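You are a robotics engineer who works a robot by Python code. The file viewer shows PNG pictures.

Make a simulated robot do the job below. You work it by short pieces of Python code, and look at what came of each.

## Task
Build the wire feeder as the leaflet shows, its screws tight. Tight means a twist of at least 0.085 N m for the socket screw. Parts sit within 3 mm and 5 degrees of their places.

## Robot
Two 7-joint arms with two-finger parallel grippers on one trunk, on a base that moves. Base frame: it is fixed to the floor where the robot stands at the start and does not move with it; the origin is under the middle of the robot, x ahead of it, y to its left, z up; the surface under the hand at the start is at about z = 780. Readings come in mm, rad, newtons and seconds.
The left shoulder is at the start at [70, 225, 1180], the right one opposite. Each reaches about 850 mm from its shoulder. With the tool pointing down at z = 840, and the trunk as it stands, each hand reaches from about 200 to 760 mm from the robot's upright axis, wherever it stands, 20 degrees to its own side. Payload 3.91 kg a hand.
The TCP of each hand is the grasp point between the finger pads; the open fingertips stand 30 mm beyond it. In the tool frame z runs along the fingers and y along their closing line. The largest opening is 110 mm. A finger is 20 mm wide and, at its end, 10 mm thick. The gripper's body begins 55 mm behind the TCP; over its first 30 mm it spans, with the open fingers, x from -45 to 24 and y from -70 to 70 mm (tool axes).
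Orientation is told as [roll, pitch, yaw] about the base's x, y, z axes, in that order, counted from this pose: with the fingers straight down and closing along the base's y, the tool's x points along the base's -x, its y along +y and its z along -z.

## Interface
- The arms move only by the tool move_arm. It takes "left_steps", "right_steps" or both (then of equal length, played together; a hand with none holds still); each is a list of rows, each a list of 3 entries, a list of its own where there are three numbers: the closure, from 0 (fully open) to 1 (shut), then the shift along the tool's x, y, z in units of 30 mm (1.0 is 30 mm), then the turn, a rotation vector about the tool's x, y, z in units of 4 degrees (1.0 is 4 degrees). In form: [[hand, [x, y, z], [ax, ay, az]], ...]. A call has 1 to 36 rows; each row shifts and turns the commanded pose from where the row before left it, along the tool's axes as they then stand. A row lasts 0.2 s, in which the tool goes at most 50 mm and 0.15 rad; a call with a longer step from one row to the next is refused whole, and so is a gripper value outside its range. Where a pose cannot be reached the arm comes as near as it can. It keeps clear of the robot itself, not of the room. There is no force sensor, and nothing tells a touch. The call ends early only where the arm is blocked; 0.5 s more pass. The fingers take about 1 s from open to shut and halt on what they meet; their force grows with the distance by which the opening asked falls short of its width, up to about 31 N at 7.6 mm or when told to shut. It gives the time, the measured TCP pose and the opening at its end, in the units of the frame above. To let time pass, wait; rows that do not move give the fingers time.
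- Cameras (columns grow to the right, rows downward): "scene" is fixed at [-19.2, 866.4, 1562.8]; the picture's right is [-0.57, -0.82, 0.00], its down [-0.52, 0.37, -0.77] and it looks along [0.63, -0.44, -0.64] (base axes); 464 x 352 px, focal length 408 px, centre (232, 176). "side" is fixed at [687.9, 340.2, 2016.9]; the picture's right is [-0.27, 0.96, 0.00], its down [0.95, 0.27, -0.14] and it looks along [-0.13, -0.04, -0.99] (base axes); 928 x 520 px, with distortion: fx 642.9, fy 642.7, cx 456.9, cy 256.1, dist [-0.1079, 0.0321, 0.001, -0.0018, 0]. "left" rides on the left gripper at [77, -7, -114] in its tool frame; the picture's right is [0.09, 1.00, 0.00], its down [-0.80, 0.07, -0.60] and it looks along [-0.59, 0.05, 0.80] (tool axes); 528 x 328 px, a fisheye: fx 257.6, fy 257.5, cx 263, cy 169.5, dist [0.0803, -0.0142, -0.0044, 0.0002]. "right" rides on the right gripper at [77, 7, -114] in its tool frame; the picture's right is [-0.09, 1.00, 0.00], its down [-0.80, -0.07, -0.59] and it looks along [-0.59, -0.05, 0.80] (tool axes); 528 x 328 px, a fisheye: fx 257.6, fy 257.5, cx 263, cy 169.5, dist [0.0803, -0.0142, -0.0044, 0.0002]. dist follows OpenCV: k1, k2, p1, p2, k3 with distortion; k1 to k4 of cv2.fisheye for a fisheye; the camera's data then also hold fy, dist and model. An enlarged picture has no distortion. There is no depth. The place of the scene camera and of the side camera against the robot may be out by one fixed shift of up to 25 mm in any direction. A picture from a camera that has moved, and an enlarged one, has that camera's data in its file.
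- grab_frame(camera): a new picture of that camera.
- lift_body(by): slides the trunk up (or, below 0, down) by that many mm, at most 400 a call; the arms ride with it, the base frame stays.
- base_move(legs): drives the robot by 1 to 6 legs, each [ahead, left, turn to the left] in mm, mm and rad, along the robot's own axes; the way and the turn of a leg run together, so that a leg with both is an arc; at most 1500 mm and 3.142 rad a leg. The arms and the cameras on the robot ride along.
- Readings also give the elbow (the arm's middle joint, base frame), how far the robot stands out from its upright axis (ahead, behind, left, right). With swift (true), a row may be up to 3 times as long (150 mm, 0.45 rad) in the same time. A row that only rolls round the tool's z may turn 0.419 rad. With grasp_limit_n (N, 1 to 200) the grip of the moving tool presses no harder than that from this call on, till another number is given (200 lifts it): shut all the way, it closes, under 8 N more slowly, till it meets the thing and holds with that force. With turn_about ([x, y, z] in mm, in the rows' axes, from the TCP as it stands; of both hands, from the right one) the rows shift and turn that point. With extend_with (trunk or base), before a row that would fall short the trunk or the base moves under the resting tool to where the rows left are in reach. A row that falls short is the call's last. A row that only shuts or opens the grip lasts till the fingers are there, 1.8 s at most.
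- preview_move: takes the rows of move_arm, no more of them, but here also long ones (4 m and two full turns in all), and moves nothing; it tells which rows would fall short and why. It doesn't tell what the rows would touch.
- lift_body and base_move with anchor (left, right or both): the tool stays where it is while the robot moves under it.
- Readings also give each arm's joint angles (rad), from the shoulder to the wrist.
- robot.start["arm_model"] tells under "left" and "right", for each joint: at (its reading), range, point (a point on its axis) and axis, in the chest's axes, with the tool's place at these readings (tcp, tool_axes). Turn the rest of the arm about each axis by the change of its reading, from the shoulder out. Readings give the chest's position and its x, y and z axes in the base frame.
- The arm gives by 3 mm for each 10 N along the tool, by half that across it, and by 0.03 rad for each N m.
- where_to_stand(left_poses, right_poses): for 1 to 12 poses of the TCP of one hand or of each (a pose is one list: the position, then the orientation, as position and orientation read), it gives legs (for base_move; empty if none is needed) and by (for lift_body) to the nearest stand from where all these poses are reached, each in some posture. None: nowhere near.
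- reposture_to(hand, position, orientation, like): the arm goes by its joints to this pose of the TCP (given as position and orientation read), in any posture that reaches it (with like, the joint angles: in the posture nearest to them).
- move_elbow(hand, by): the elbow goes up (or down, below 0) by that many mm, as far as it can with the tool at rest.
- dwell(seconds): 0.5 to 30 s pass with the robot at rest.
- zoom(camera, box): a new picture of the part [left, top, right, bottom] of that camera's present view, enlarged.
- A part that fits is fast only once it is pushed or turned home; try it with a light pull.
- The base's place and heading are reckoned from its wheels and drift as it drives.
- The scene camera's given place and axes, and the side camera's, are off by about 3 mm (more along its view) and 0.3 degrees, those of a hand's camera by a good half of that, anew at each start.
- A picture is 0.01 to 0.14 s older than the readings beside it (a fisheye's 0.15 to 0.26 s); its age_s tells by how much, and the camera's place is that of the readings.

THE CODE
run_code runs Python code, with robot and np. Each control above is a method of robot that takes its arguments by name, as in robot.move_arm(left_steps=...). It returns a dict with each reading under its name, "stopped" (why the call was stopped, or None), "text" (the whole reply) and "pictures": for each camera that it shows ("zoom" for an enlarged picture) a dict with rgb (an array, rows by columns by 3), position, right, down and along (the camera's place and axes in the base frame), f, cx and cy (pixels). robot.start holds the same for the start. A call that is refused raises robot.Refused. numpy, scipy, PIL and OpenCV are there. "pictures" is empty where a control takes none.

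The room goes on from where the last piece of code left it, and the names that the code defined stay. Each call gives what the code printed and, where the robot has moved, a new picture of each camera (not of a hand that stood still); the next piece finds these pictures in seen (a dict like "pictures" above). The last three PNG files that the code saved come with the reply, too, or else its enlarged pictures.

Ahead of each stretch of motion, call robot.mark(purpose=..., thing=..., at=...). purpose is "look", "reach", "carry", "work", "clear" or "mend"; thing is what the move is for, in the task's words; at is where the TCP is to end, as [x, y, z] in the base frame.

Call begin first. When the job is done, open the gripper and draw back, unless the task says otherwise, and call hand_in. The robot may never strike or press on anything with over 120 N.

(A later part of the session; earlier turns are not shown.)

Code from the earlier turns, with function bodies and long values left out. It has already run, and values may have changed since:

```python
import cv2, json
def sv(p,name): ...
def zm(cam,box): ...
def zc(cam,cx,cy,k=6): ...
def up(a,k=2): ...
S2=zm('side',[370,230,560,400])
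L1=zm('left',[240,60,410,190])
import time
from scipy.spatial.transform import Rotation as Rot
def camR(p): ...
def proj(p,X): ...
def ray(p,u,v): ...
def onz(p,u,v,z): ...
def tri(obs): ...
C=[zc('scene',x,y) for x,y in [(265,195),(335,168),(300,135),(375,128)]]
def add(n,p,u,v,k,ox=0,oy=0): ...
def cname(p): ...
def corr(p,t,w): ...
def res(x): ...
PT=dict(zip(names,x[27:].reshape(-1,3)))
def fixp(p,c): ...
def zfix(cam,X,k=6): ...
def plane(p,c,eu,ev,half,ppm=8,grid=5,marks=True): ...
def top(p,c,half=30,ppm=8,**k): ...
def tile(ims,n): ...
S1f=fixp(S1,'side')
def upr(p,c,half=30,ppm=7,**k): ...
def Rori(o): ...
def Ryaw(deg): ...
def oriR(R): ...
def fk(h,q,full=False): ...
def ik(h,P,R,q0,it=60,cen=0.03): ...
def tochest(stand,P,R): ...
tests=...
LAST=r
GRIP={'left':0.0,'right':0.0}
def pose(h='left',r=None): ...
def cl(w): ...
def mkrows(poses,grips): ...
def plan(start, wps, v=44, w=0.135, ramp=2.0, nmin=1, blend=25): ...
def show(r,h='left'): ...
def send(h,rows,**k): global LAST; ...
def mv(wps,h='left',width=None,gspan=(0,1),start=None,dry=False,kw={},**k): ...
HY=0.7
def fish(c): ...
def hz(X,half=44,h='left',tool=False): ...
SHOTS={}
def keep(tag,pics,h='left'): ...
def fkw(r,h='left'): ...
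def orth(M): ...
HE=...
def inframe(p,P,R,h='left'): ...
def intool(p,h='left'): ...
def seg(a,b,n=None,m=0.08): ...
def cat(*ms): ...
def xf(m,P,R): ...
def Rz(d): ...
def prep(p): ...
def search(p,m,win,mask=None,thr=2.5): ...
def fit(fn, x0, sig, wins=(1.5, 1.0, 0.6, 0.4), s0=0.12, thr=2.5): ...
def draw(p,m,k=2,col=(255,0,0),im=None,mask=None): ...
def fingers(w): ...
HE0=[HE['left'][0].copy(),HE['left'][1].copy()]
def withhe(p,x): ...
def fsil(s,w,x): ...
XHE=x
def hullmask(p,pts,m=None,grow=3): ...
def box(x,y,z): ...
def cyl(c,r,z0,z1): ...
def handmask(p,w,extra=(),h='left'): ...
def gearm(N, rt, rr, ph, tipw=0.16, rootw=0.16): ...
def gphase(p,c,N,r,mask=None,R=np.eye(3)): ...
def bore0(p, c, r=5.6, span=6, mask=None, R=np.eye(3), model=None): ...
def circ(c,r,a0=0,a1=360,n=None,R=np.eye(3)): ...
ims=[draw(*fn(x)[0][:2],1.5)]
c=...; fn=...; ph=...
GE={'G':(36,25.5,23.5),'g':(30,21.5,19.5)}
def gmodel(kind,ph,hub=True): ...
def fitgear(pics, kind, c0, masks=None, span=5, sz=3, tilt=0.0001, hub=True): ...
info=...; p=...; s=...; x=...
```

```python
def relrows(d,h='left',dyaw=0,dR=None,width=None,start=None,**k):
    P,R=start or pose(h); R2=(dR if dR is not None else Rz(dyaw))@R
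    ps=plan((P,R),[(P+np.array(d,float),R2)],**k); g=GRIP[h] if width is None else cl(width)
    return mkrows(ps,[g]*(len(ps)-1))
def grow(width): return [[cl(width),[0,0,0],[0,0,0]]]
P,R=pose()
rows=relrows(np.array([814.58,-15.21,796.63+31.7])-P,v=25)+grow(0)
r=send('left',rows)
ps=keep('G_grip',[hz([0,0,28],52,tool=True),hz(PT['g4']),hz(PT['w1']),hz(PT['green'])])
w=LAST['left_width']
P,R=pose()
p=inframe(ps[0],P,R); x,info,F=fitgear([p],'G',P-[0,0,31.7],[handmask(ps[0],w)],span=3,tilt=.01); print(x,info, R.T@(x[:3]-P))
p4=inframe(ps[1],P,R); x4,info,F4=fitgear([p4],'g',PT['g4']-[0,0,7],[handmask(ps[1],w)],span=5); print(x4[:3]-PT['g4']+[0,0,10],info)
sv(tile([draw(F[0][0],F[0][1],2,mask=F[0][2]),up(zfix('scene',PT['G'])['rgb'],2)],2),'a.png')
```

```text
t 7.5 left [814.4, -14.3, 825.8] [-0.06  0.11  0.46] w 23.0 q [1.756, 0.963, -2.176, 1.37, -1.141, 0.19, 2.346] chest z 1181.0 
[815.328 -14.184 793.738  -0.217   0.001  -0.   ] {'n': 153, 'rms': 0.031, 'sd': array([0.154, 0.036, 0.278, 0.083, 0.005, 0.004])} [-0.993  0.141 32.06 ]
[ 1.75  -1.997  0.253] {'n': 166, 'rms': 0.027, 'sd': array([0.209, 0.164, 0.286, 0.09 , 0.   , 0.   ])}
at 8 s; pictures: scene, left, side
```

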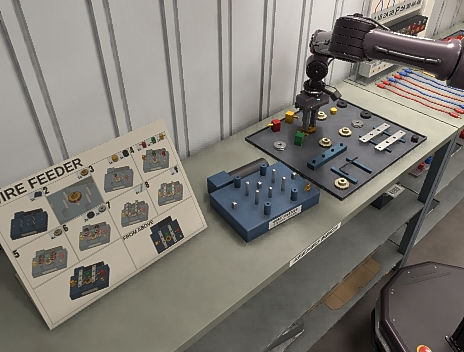

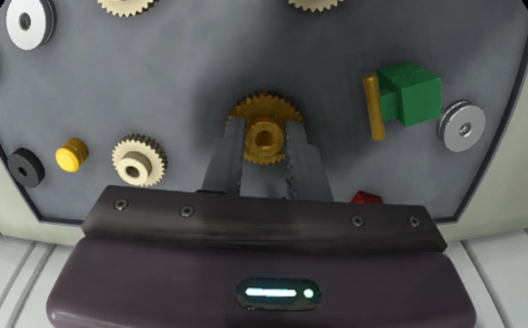

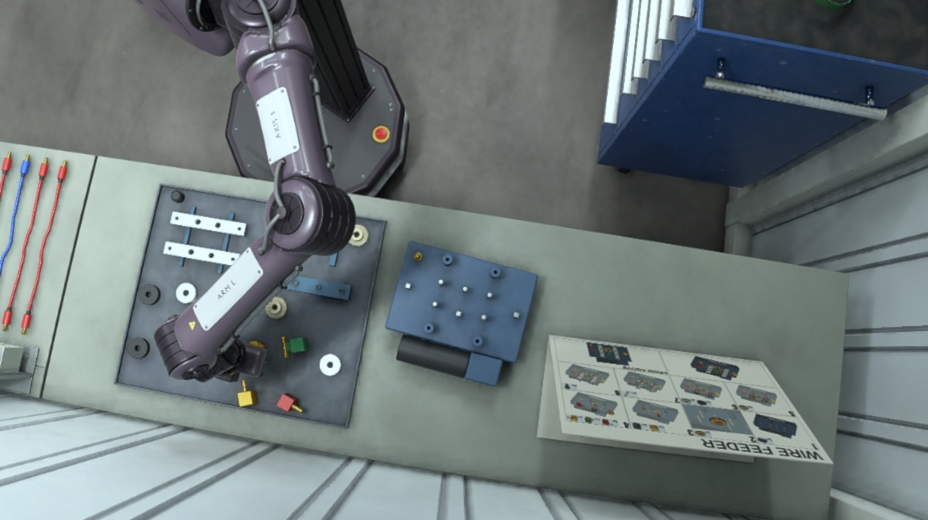

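```python
EST={'left':(np.array([814.4-1.5,-14.3+1.7,825.6]),Ryaw(0.5))}
LOG=[]
def go(wps,h='left',pre=(),post=(),width=None,gspan=(0,1),dry=False,kw={},**k):
    ps=plan(EST[h],wps,**k); n=len(ps)-1
    g0=pre[-1][0] if len(pre) else GRIP[h]; g1=g0 if width is None else cl(width)
    gs=[g0+(g1-g0)*np.clip(((i+1)/n-gspan[0])/(gspan[1]-gspan[0]),0,1) for i in range(n)]
    rows=list(pre)+mkrows(ps,gs)+list(post)
    if dry: print(len(rows),'rows',robot.preview_move(**{h+'_steps':rows[:36]})['text']); return rows
    r=send(h,rows,**kw); EST[h]=(ps[-1][0].copy(),ps[-1][1].copy())
    P,R=pose(h); dr=Rot.from_matrix(R@EST[h][1].T).as_rotvec()
    print('   reading-est',(P-EST[h][0]).round(1),np.degrees(dr).round(2)); LOG.append((h,EST[h],P,R)); return r
HP=np.array([590.9,339.9,824.]); HR=Rz(HY)
def Hw(x,y,z): return HP+HR@np.array([x,y,z],float)
robot.mark(purpose='carry',thing='drive gear',at=[591,340,866])
P=EST['left'][0]; T=Hw(0,0,31+42+8)
r=go([(P+[0,0,60],Ryaw(HY)),(np.array([700,160,935.]),Ryaw(HY)),(T+[0,0,28],Ryaw(HY)),(T,Ryaw(HY))])
ps=keep('G_over',[hz([0,0,28],52,tool=True)]+[hz(Hw(*q),40) for q in [(-43.5,-45,32),(-43.5,45,32),(0,-45,40),(0,45,40),(41,-45,40),(41,45,40),(-37.5,-100,15),(20.5,-102,15),(20.5,102,15),(84.5,-45,32),(84.5,45,32)]])
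sv(cv2.resize(tile([p['rgb'] for p in ps],4),None,fx=.84,fy=.84,interpolation=cv2.INTER_AREA),'a.png')
```

```text
t 9.3 left [737.3, 104.8, 921.0] [-0.23  0.06  0.97] w 23.0 q [2.494, 1.421, -2.571, 1.682, -1.473, 0.11, 2.142] chest z 1178.6 
   reading-est [ 146.4 -235.1   16. ] [-0.23  0.05  0.27]
at 9 s; pictures: scene, left, side, a.png
```

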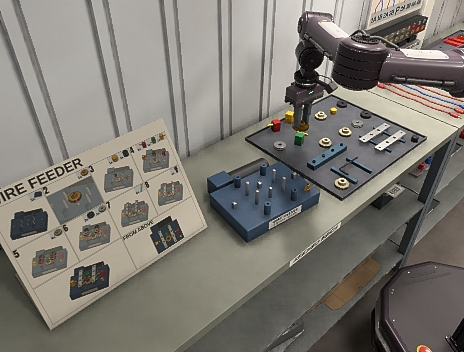

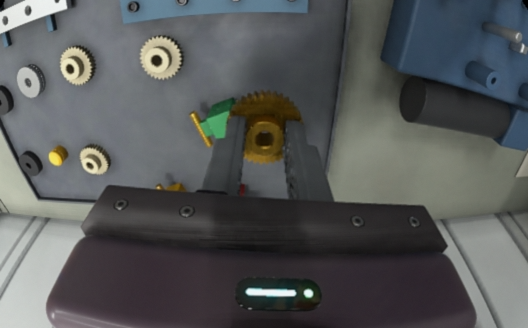

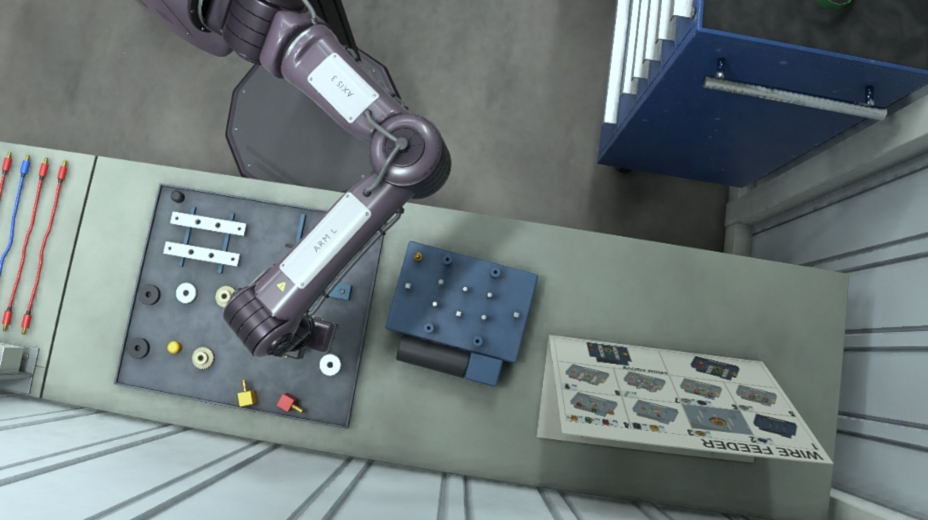

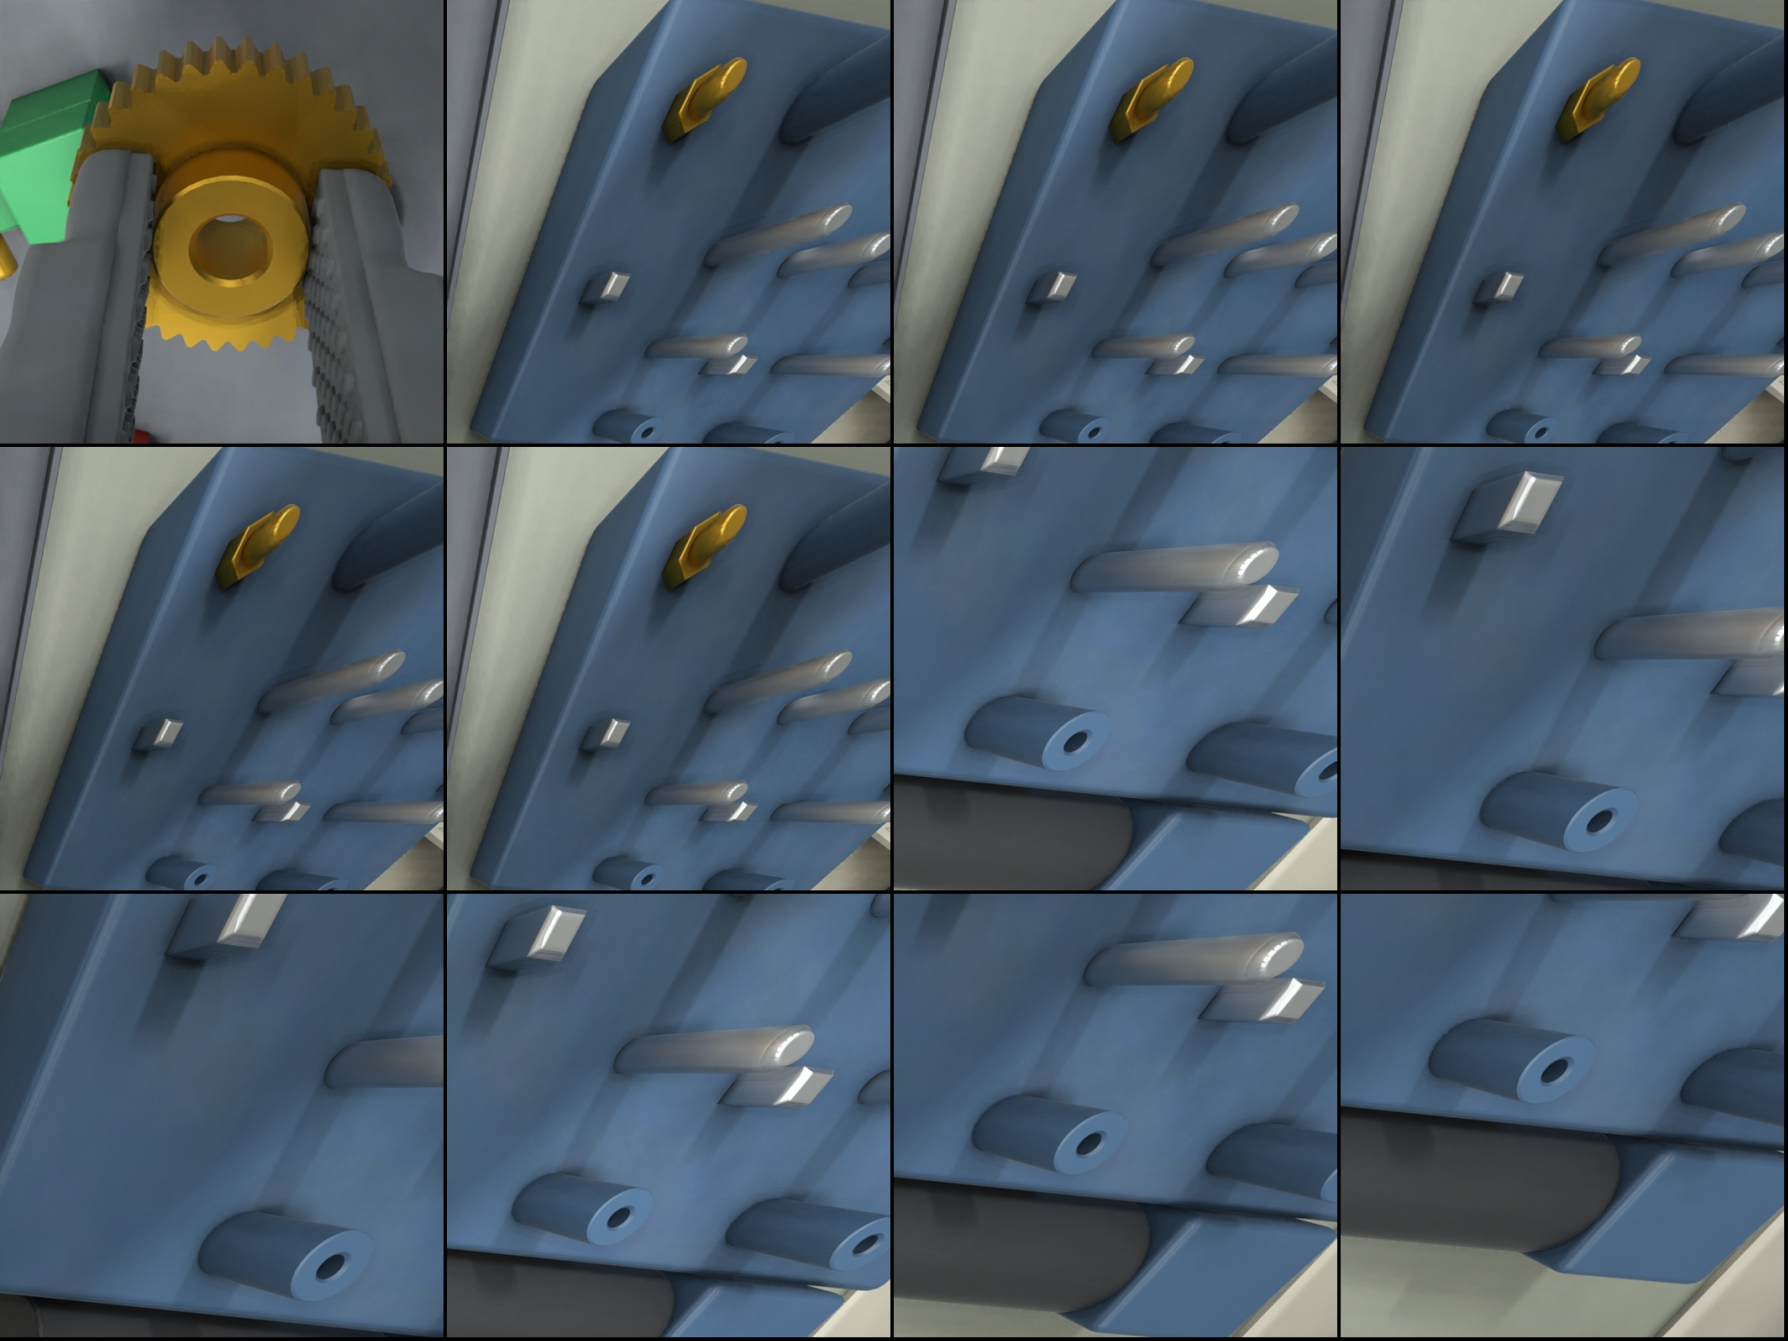

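```python
print(LAST['text']); print([k for k in LAST.keys()])
```

```text
time_s: 9.3
left_position: [737.3, 104.8, 921.0]
left_orientation: [-0.004, 0.001, 0.017]
left_width: 23.0
left_joint angles: [2.494, 1.421, -2.571, 1.682, -1.473, 0.11, 2.142]
left_elbow: [475.8, 231.2, 1214.3]
left hand out of reach, approached as far as the arm can: row 6 (row 6: joint 3, 5 at its end (1 is at the shoulder); short by 4.0 mm and 0.0 rad)
right_position: [571.6, -587.0, 1130.5]
right_orientation: [-0.002, 0.0, -0.354]
right_width: 110.0
right_joint angles: [2.52, 0.564, -2.239, 1.651, -1.466, 0.75, 2.428]
right_elbow: [278.6, -646.0, 1383.2]
left joints allow a turn about the tool's z of: [5.061, -0.873]
trunk travel left (down, up): [-675.0, 265.0]
robot x, y, heading: [189.2, -220.7, -0.346]
stands out: [540.0, 265.0, 583.0, 450.0]
chest position: [191.7, -218.8, 1178.6]
chest axes: [[0.9389, -0.3441, -0.0034], [0.3441, 0.9389, -0.0016], [0.0038, 0.0004, 1.0]]
['stopped', 'text', 'time_s', 'left_position', 'left_orientation', 'left_width', 'left_joint angles', 'left_elbow', 'left hand out of reach, approached as far as the arm can', 'right_position', 'right_orientation', 'right_width', 'right_joint angles', 'right_elbow', "left joints allow a turn about the tool's z of", 'trunk travel left (down, up)', 'robot x, y, heading', 'stands out', 'chest position', 'chest axes', 'pictures']
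at 9 s; pictures: none, as the robot has not moved
```

```python
def track(q,stand,pl,h='left'):
    out=[]
    for P,R in pl:
        Pc,Rc=tochest(stand,P,R); q,e,m=ik(h,Pc,Rc,q,6,cen=0); out.append((q,e,m))
    return out
for cz in (1260,1300):
    stand=(187.8,-219,-20.13,cz); print(cz)
    for n,x_,y_,z_,yw in tests+[('mid',700,160,935,0),('cur',737,105,921,0)]:
        P,R=tochest(stand,[x_,y_,z_],Ryaw(yw))
        q,e,m=ik('left',P,R,[.6,.8,-.7,1.5,-1.1,-.6,2+np.radians(yw)*.8],30)
        el=fk('left',q,True)[3][3]
        print('  %-5s'%n,q.round(2),round(e,1),round(m,2),'elbow z',round(el[2]+cz))
```

```text
1260
  G     [ 1.18  0.92 -1.53  1.12 -1.23 -0.09  2.1 ] 0.0 0.24 elbow z 1187
  P0    [ 0.1   1.94 -1.22  1.54 -0.47  0.39  1.87] 0.0 0.63 elbow z 1351
  capk  [ 1.28  0.54 -1.85  1.83 -1.22 -0.34  2.32] 0.0 0.25 elbow z 1181
  N     [ 0.17  2.06 -1.25  1.94 -0.46  0.15  2.01] 0.0 0.51 elbow z 1383
  yel   [ 1.09  0.57 -0.67  0.29 -1.29 -0.69  1.74] 0.0 0.17 elbow z 1156
  Q2    [-0.71  1.32  0.61  0.69 -1.36 -0.04  2.45] 0.0 0.11 elbow z 1202
  red   [ 1.21  0.74 -1.44  0.43 -1.28 -0.   -0.19] 0.0 0.18 elbow z 1181
  Q1    [ 0.08  1.97 -1.01  1.8  -0.61  0.21  0.46] 0.0 0.59 elbow z 1362
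  Q0-   [ 0.    1.88 -1.    1.42 -0.61  0.44 -1.31] 0.0 0.69 elbow z 1336
  g1    [ 0.04  1.84 -1.    2.12 -0.6  -0.19  2.22] 0.0 0.39 elbow z 1323
  key   [ 0.14  1.54 -0.79  2.07 -0.99 -0.32  0.87] 0.0 0.45 elbow z 1240
  k2    [ 0.94  0.14 -0.22  0.44 -0.92 -1.25  1.26] 0.0 0.41 elbow z 1102
  b1    [ 1.24  0.82 -1.8   1.9  -1.19 -0.35  1.49] 0.0 0.28 elbow z 1187
  A     [ 0.22  2.14 -1.34  1.85 -0.44  0.3   1.92] 0.0 0.43 elbow z 1403
  Ahi   [ 0.57  2.33 -1.29  1.94 -0.84  0.4   0.73] 0.0 0.23 elbow z 1426
  B     [ 0.15  2.05 -1.41  1.54 -0.33  0.5   1.83] 0.0 0.51 elbow z 1382
  mid   [-0.02  1.79 -0.4   1.72 -1.13  0.15  2.06] 0.0 0.34 elbow z 1317
  cur   [ 1.36  1.44 -1.59  1.59 -1.35 -0.03  2.07] 0.0 0.11 elbow z 1248
1300
  G     [ 0.97  0.84 -1.25  0.98 -1.23 -0.23  1.95] 0.0 0.24 elbow z 1185
  P0    [ 0.01  1.83 -1.18  1.46 -0.43  0.37  1.87] 0.0 0.73 elbow z 1360
  capk  [ 1.11  0.54 -1.75  1.72 -1.2  -0.45  2.18] 0.0 0.26 elbow z 1179
  N     [ 0.06  1.94 -1.21  1.86 -0.4   0.11  2.02] 0.0 0.62 elbow z 1393
  yel   [ 0.84  0.49 -0.03  0.42 -0.95 -1.16  1.29] 0.0 0.38 elbow z 1140
  Q2    [-0.38  1.3   0.23  0.56 -1.27 -0.    2.41] 0.0 0.19 elbow z 1223
  red   [ 0.84  0.62 -0.09  0.37 -1.07 -1.02 -0.87] 0.0 0.33 elbow z 1153
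  Q1    [ 0.    1.86 -0.98  1.72 -0.58  0.17  0.43] 0.0 0.71 elbow z 1370
  Q0-   [-0.05  1.76 -0.95  1.33 -0.62  0.39 -1.35] 0.0 0.8 elbow z 1341
  g1    [-0.07  1.71 -0.95  2.02 -0.57 -0.24  2.17] 0.0 0.5 elbow z 1325
  key   [ 0.13  1.44 -0.84  1.96 -0.94 -0.37  0.79] 0.0 0.53 elbow z 1249
  k2    [ 0.88  0.09 -0.15  0.42 -0.56 -1.24  0.91] 0.0 0.38 elbow z 1125
  b1    [ 1.04  0.81 -1.66  1.79 -1.17 -0.45  1.36] 0.0 0.3 elbow z 1187
  A     [ 0.11  2.03 -1.32  1.79 -0.35  0.26  1.95] 0.0 0.53 elbow z 1416
  Ahi   [ 0.37  2.28 -1.32  1.92 -0.6   0.37  0.82] 0.0 0.28 elbow z 1471
  B     [ 0.07  1.95 -1.4   1.48 -0.26  0.47  1.87] 0.0 0.62 elbow z 1393
  mid   [ 0.19  1.61 -0.57  1.64 -1.19  0.02  1.98] 0.0 0.28 elbow z 1306
  cur   [ 1.    1.4  -1.29  1.54 -1.29 -0.08  2.04] 0.0 0.18 elbow z 1267
at 9 s; pictures: none, as the robot has not moved
```

```python
robot.mark(purpose='carry',thing='drive gear',at=[591,340,866])
r=robot.lift_body(by=90,anchor='left'); LAST=r; print(r['text'])
P,R=pose(); EST['left']=(P+[-1,1.5,0],Ryaw(HY))
rows=go([(T+[0,0,28],Ryaw(HY)),(T,Ryaw(HY))],dry=True)
```

```text
time_s: 11.2
left_position: [738.9, 105.6, 919.7]
left_orientation: [-0.003, 0.001, 0.019]
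left_width: 23.0
left_joint angles: [2.183, 1.374, -2.564, 1.639, -1.171, 0.087, 2.164]
left_elbow: [494.3, 221.7, 1298.2]
right_position: [571.7, -585.7, 1218.9]
right_orientation: [-0.002, 0.0, -0.354]
right_width: 110.0
right_joint angles: [2.517, 0.567, -2.238, 1.655, -1.466, 0.747, 2.429]
right_elbow: [276.7, -649.2, 1474.6]
trunk travel left (down, up): [-765.0, 175.0]
robot x, y, heading: [189.2, -220.6, -0.346]
stands out: [541.0, 265.0, 581.0, 451.0]
chest position: [191.8, -220.1, 1268.6]
chest axes: [[0.9389, -0.3441, -0.0037], [0.3441, 0.9389, -0.0014], [0.0039, 0.0, 1.0]]
9 rows every row is in reach
at 11 s; pictures: scene, right, side
```

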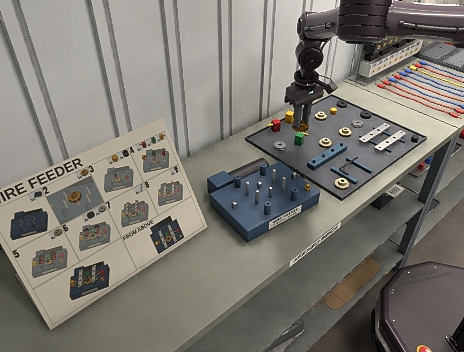

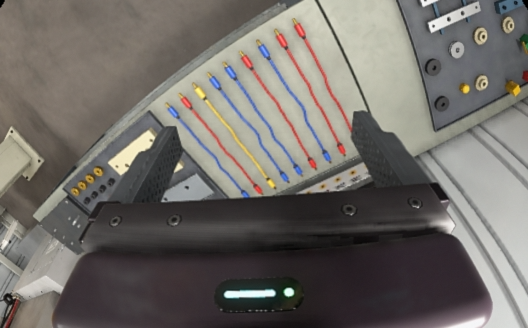

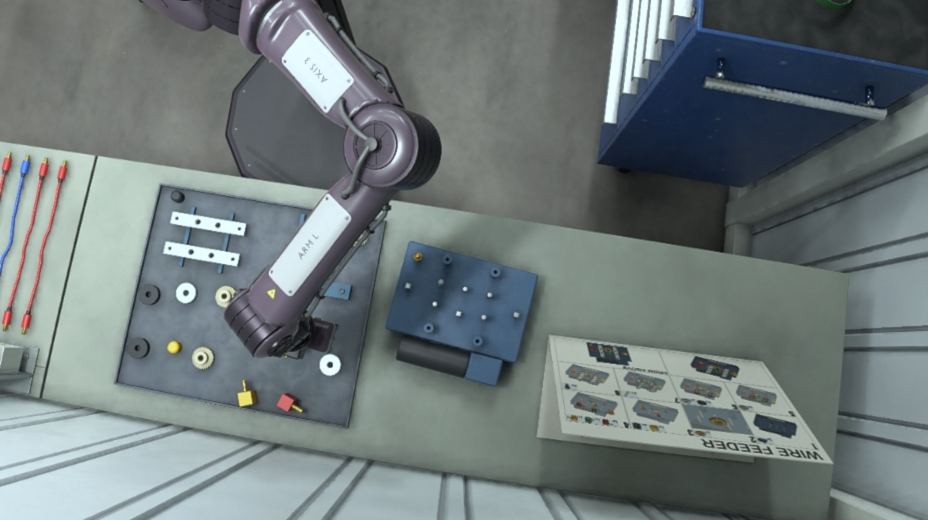

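```python
def short(r): return r['stopped'] or any('out of reach' in k for k in r.keys())
def send(h,rows,**k):
    global LAST
    for i in range(0,len(rows),36):
        r=robot.move_arm(**{h+'_steps':rows[i:i+36]},**k); LAST=r; GRIP[h]=rows[min(i+36,len(rows))-1][0]
        if short(r): print(r['text']); EST[h]=pose(h); raise RuntimeError('fell short')
    show(r,h); return r
r=go([(T+[0,0,28],Ryaw(HY)),(T,Ryaw(HY))])
ps=keep('G_over',[hz([0,0,28],52,tool=True)]+[hz(Hw(*q),40) for q in [(-43.5,-45,32),(-43.5,45,32),(0,-45,40),(0,45,40),(41,-45,40),(41,45,40),(-37.5,-100,15),(20.5,-102,15),(20.5,102,15),(84.5,-45,32),(84.5,45,32)]])
sv(cv2.resize(tile([p['rgb'] for p in ps],4),None,fx=.84,fy=.84,interpolation=cv2.INTER_AREA),'a.png')
```

```text
t 13.5 left [590.3, 336.0, 906.9] [-0.17  0.06  1.09] w 23.0 q [1.388, 1.986, -1.82, 1.515, -1.154, 0.098, 1.478] chest z 1270.5 
   reading-est [-0.6 -3.9  1.9] [-0.17  0.05  0.39]
at 13 s; pictures: scene, left, side, a.png
```

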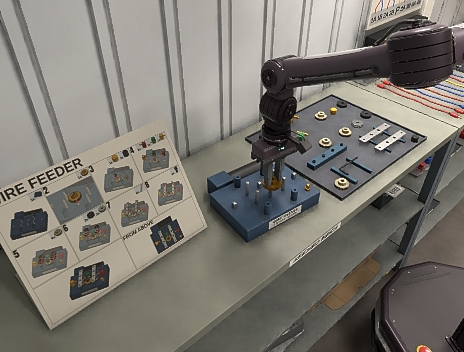

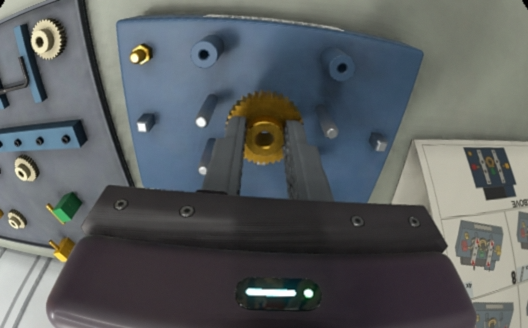

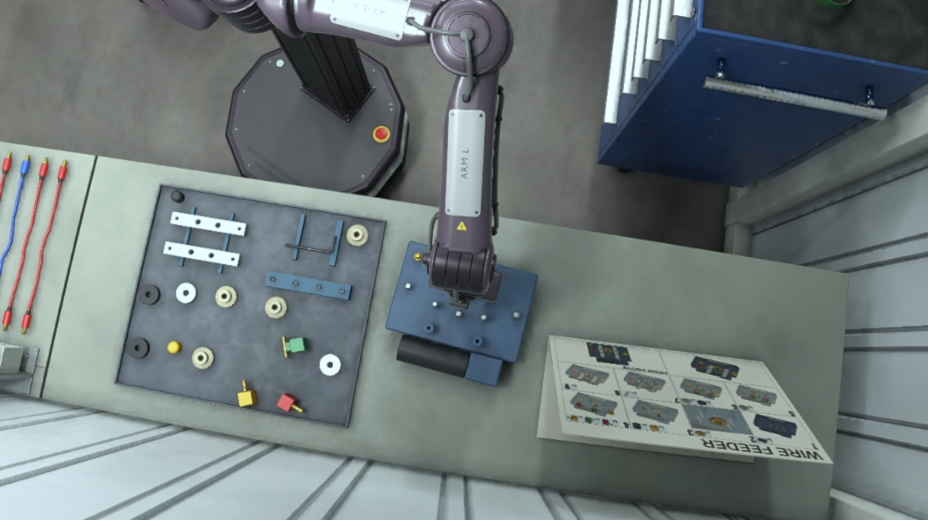

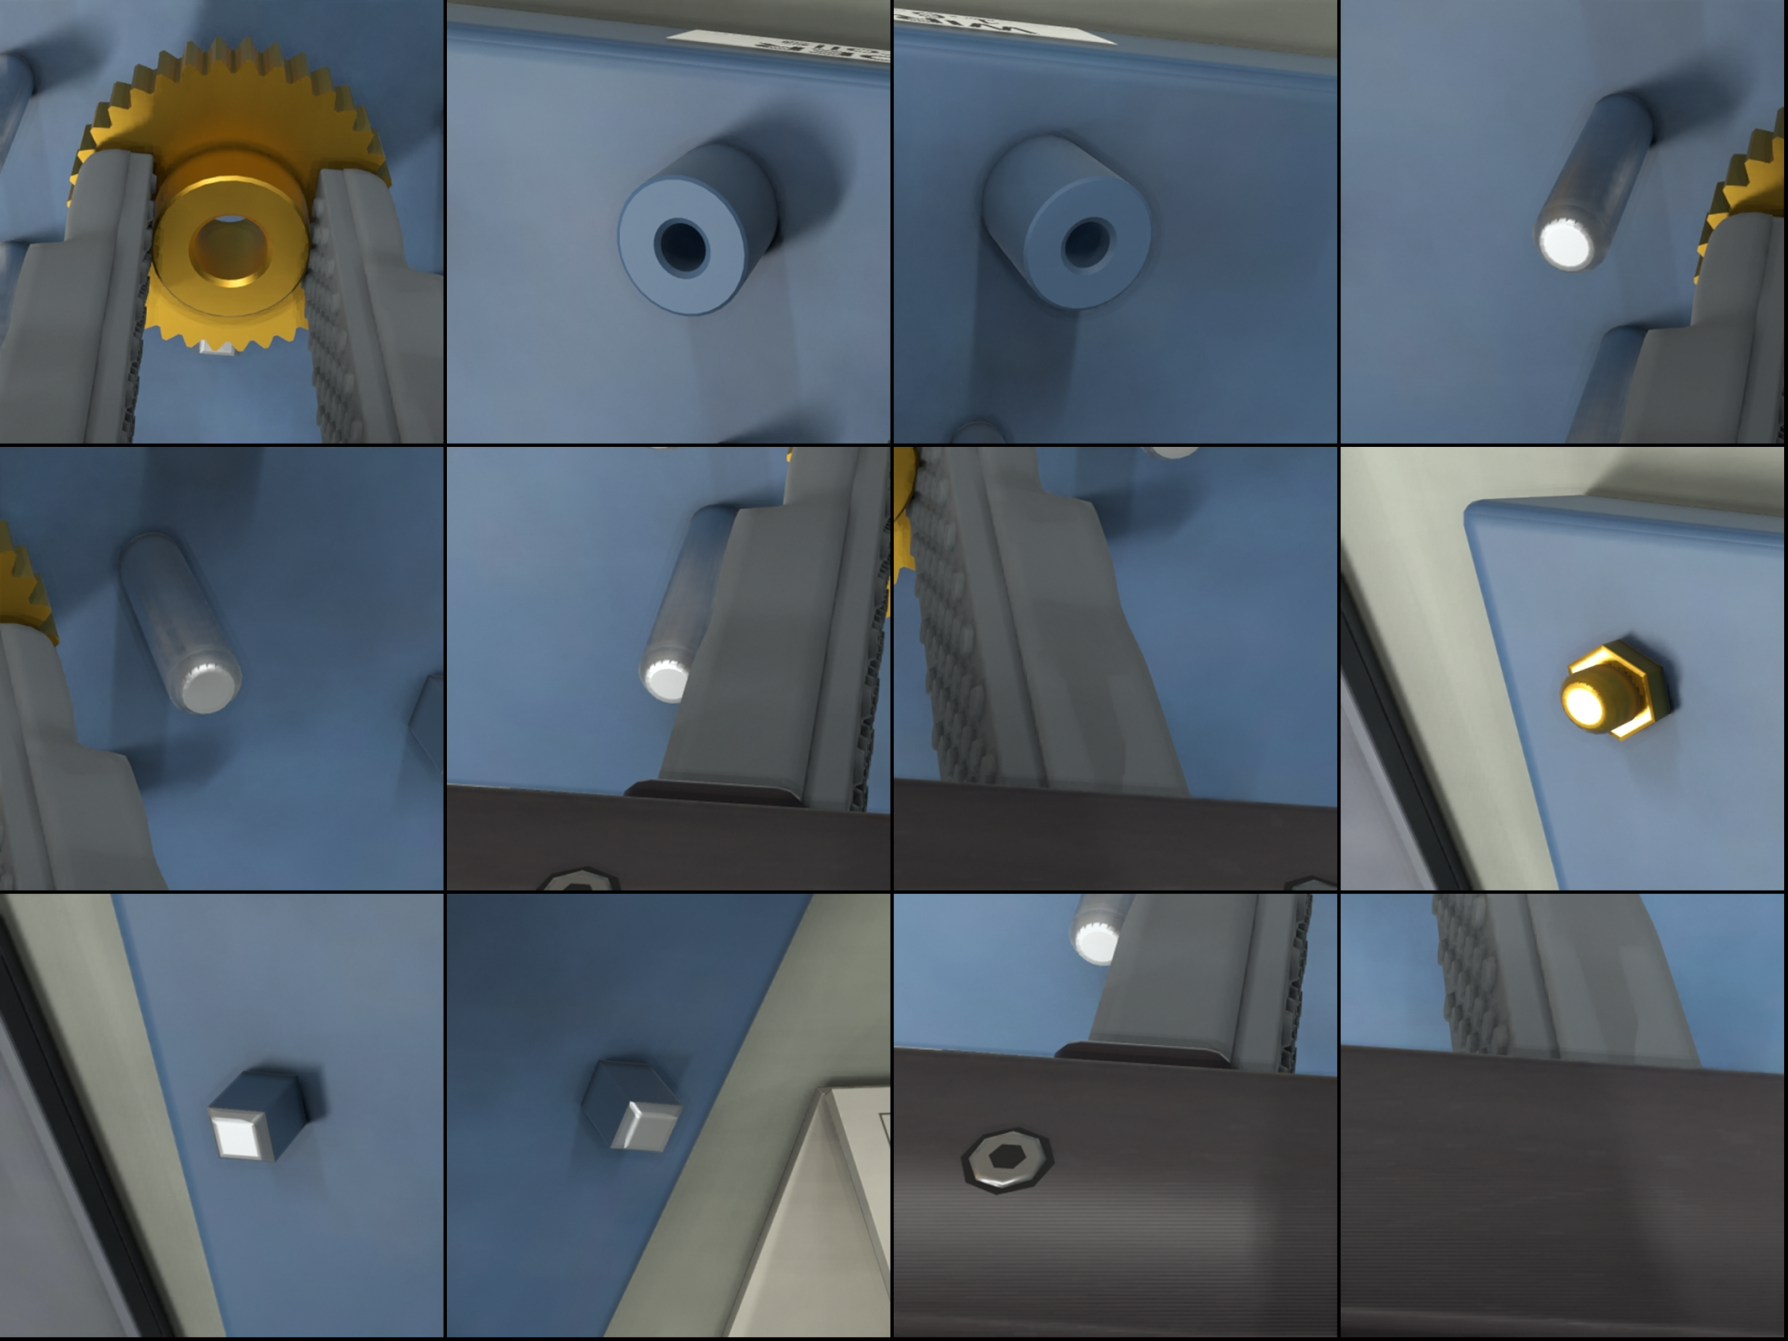

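```python
HM=dict(xa=-43.5,xc=84.5,yp=45.,zp=32.,rp=8.6,rh=3.9,ri=3.1,x2=41.,zt=43.,rf=3.2,z0=31.,xq0=45.5,xq1=20.5,yq=102.,zq=17.,hq=3.4,xn=-37.5,yn=-100.,zn=19.,rpin=5.,hs=5.,zs=15.,rpo=9.)
def sil(c,r,z0,z1,cam,n=12):
    d=np.array(cam[:2])-c[:2]; L=np.linalg.norm(d); a=np.arctan2(d[1],d[0]); b=np.arccos(min(r/L,1))
    return cat(*[seg([c[0]+r*np.cos(a+s*b),c[1]+r*np.sin(a+s*b),z0],[c[0]+r*np.cos(a+s*b),c[1]+r*np.sin(a+s*b),z1],n,0) for s in(-1,1)])
def sq(c,h,n=6,hy=None):
    hy=hy or h; v=[np.array(c)+[a*h,b*hy,0] for a,b in[(-1,-1),(1,-1),(1,1),(-1,1)]]
    return cat(*[seg(v[i],v[(i+1)%4],n,.12) for i in range(4)])
def hpos(m):
    return dict(A=(m['xa'],-m['yp'],m['zp']),B=(m['xa'],m['yp'],m['zp']),C=(m['xc'],-m['yp'],m['zp']),D=(m['xc'],m['yp'],m['zp']),
      P1=(0,-45,m['zt']),P2=(0,45,m['zt']),P3=(m['x2'],-45,m['zt']),P4=(m['x2'],45,m['zt']),P0=(0,0,m['z0']),
      Q0=(m['xq0'],0,m['zq']),Q1=(m['xq1'],-m['yq'],m['zq']),Q2=(m['xq1'],m['yq'],m['zq']),N=(m['xn'],m['yn'],m['zn']))
def hfeat(n,m,cam):
    c=np.array(hpos(m)[n],float)
    if n in 'ABCD': return cat(circ(c,m['rp'],n=40),circ(c,m['rh'],n=20),circ(c-[0,0,m['rh']-m['ri']],m['ri'],n=20),sil(c,m['rpo'],4,28,cam,8))
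    if n[0]=='P': return cat(circ(c,m['rf'],n=20),sil(c,m['rpin'],4,c[2]-8,cam,14))
    if n[0]=='Q': return cat(sq(c,m['hq']),sq([c[0],c[1],m['zs']],m['hs']))
    if n=='N': return circ(c,m['rf'],n=20)
def moved(p,x,c):
    # camera moved by x[:3], turned by x[3:6] about point c
    prep(p); q=dict(p); Rm=Rot.from_rotvec(x[3:6]).as_matrix(); q['position']=c+Rm@(p['position']-c)+x[:3]; q['right'],q['down'],q['along']=camR(p)@Rm.T; return q
def toH(p):
    prep(p); q=dict(p); q['position']=HR.T@(p['position']-HP); q['right'],q['down'],q['along']=camR(p)@HR; return q
s=SHOTS['G_over']; gh=cyl([-1,0],26,32,42)
hn=['A','B','P1','P2','P3',None,'N','Q1','Q2']
hv=[(toH(inframe(p,s['P'],s['R'])),[n],handmask(p,23,[gh])) for p,n in zip(s['pics'][1:],hn) if n]
c0=HR.T@(s['P']-HP)
# coarse offset from post A and B
for p,n,k in hv[:2]: print(n,bore0(p,hpos(HM)[n[0]],span=7,model=cat(circ([0,0,0],3.9),circ([0,0,0],8.7))))
def fn(x): return [(moved(p,x,c0),cat(*[hfeat(n,HM,p['position']) for n in ns]),k) for p,ns,k in hv]
d=np.array(hpos(HM)['A'])-bore0(hv[0][0],hpos(HM)['A'],span=7,model=cat(circ([0,0,0],3.9),circ([0,0,0],8.7)))
x,info=fit(fn,[*d,0,0,0],[3,3,3,.005,.005,.005],wins=(1.5,1,.7,.5,.4)); print(x,info); XH=x
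sv(cv2.resize(tile([draw(p,m,1.6,mask=k)[130:-130,130:-130] for p,m,k in fn(x)],3),None,fx=1,fy=1),'a.png')
```

```text
['A'] [-42. -47.  32.]
['B'] [-42.75  42.75  32.  ]
[-0.979  2.078  0.172 -0.004  0.004 -0.005] {'n': 330, 'rms': 0.076, 'sd': array([0.087, 0.066, 0.072, 0.001, 0.001, 0.   ])}
at 13 s; pictures: a.png
```

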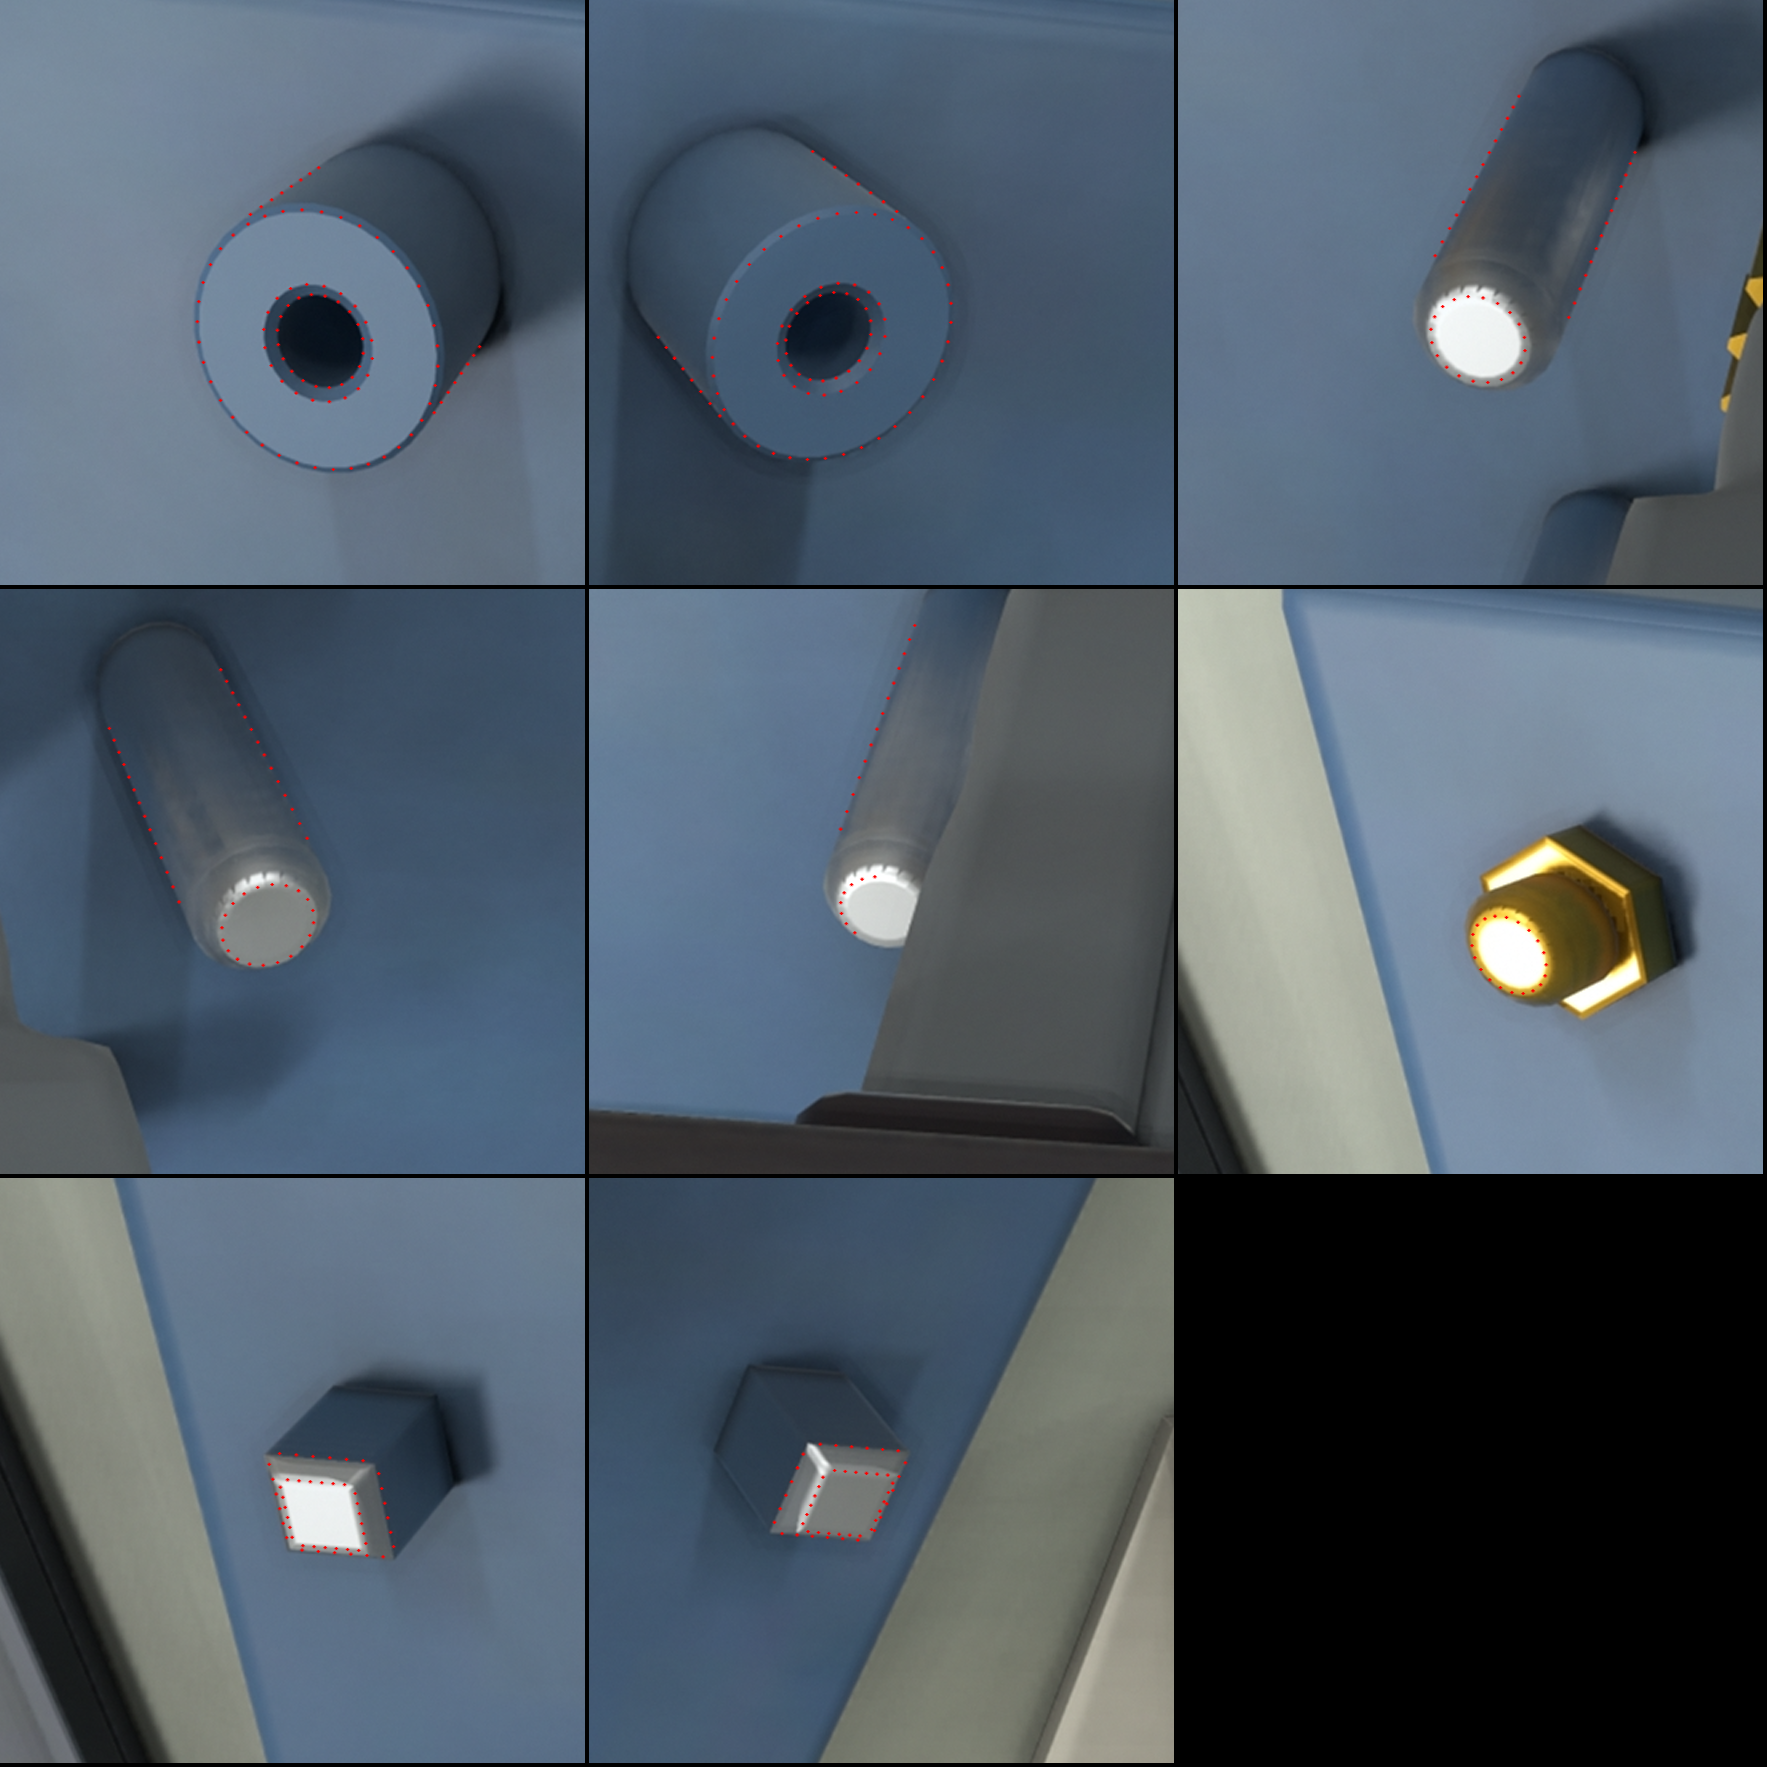

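```python
alln=list(hpos(HM))
groups=[(hv,c0,XH,[3,3,3,.005,.005,.005]),
 ([(toH(fixp(S2,'side')),alln,None)],np.zeros(3),np.zeros(6),[1,1,2,.002,.002,.003]),
 ([(toH(fixp(C[0],'scene')),[n for n in alln if n not in('N','C')],None),(toH(fixp(C[1],'scene')),['N'],None)],np.zeros(3),np.zeros(6),[1,1,1,.002,.002,.003]),
 ([(toH(fixp(L1,'left')),[n for n in alln if n not in('P2','P4')],None)],np.zeros(3),np.zeros(6),[1,1,1,.003,.003,.003])]
keys=[k for k in HM if k not in('zp',)]
def joint(groups,keys,wins=(.6,.4,.35)):
    def fn(x):
        m=dict(HM); m.update(zip(keys,x[:len(keys)])); out=[]
        for i,(vs,c,_,_) in enumerate(groups):
            y=x[len(keys)+6*i:len(keys)+6*i+6]
            out+=[(moved(p,y,c),cat(*[hfeat(n,m,p['position']) for n in ns]),k) for p,ns,k in vs]
        return out
    x,info=fit(fn,np.concatenate([[HM[k] for k in keys]]+[g[2] for g in groups]),np.concatenate([[.5]*len(keys)]+[g[3] for g in groups]),wins=wins)
    return x,info,fn(x)
t0=time.time(); x,info,F=joint(groups,keys); print(time.time()-t0,info['n'],info['rms'])
print({k:(round(float(v),2),round(float(s_),2)) for k,v,s_ in zip(keys,x,info['sd'])}); print(x[len(keys):].reshape(-1,6)*[1,1,1,1000,1000,1000])
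XJ=x
sv(tile([draw(F[8][0],F[8][1],1.8),draw(F[9][0],F[9][1],2.4)],1),'a.png')
```

```text
49.184186697006226 2136 0.091
{'xa': (-43.53, 0.05), 'xc': (84.5, 0.07), 'yp': (45.03, 0.03), 'rp': (8.68, 0.02), 'rh': (3.04, 0.02), 'ri': (3.02, 0.02), 'x2': (40.99, 0.06), 'zt': (43.43, 0.08), 'rf': (3.46, 0.02), 'z0': (31.24, 0.14), 'xq0': (45.38, 0.07), 'xq1': (20.37, 0.05), 'yq': (102.14, 0.06), 'zq': (17.85, 0.09), 'hq': (3.7, 0.03), 'xn': (-37.61, 0.1), 'yn': (-100.31, 0.1), 'zn': (18.75, 0.16), 'rpin': (4.96, 0.02), 'hs': (4.88, 0.04), 'zs': (16.09, 0.09), 'rpo': (8.93, 0.03)}
[[-1.054  1.997  1.081 -2.938  3.349 -5.331]
 [ 0.198 -0.205 -0.002 -1.461  1.291 -0.858]
 [ 0.838 -0.44  -0.17   0.61  -0.981 -0.705]
 [-0.248 -0.232 -0.266 -1.681  2.078  0.681]]
at 13 s; pictures: a.png
```

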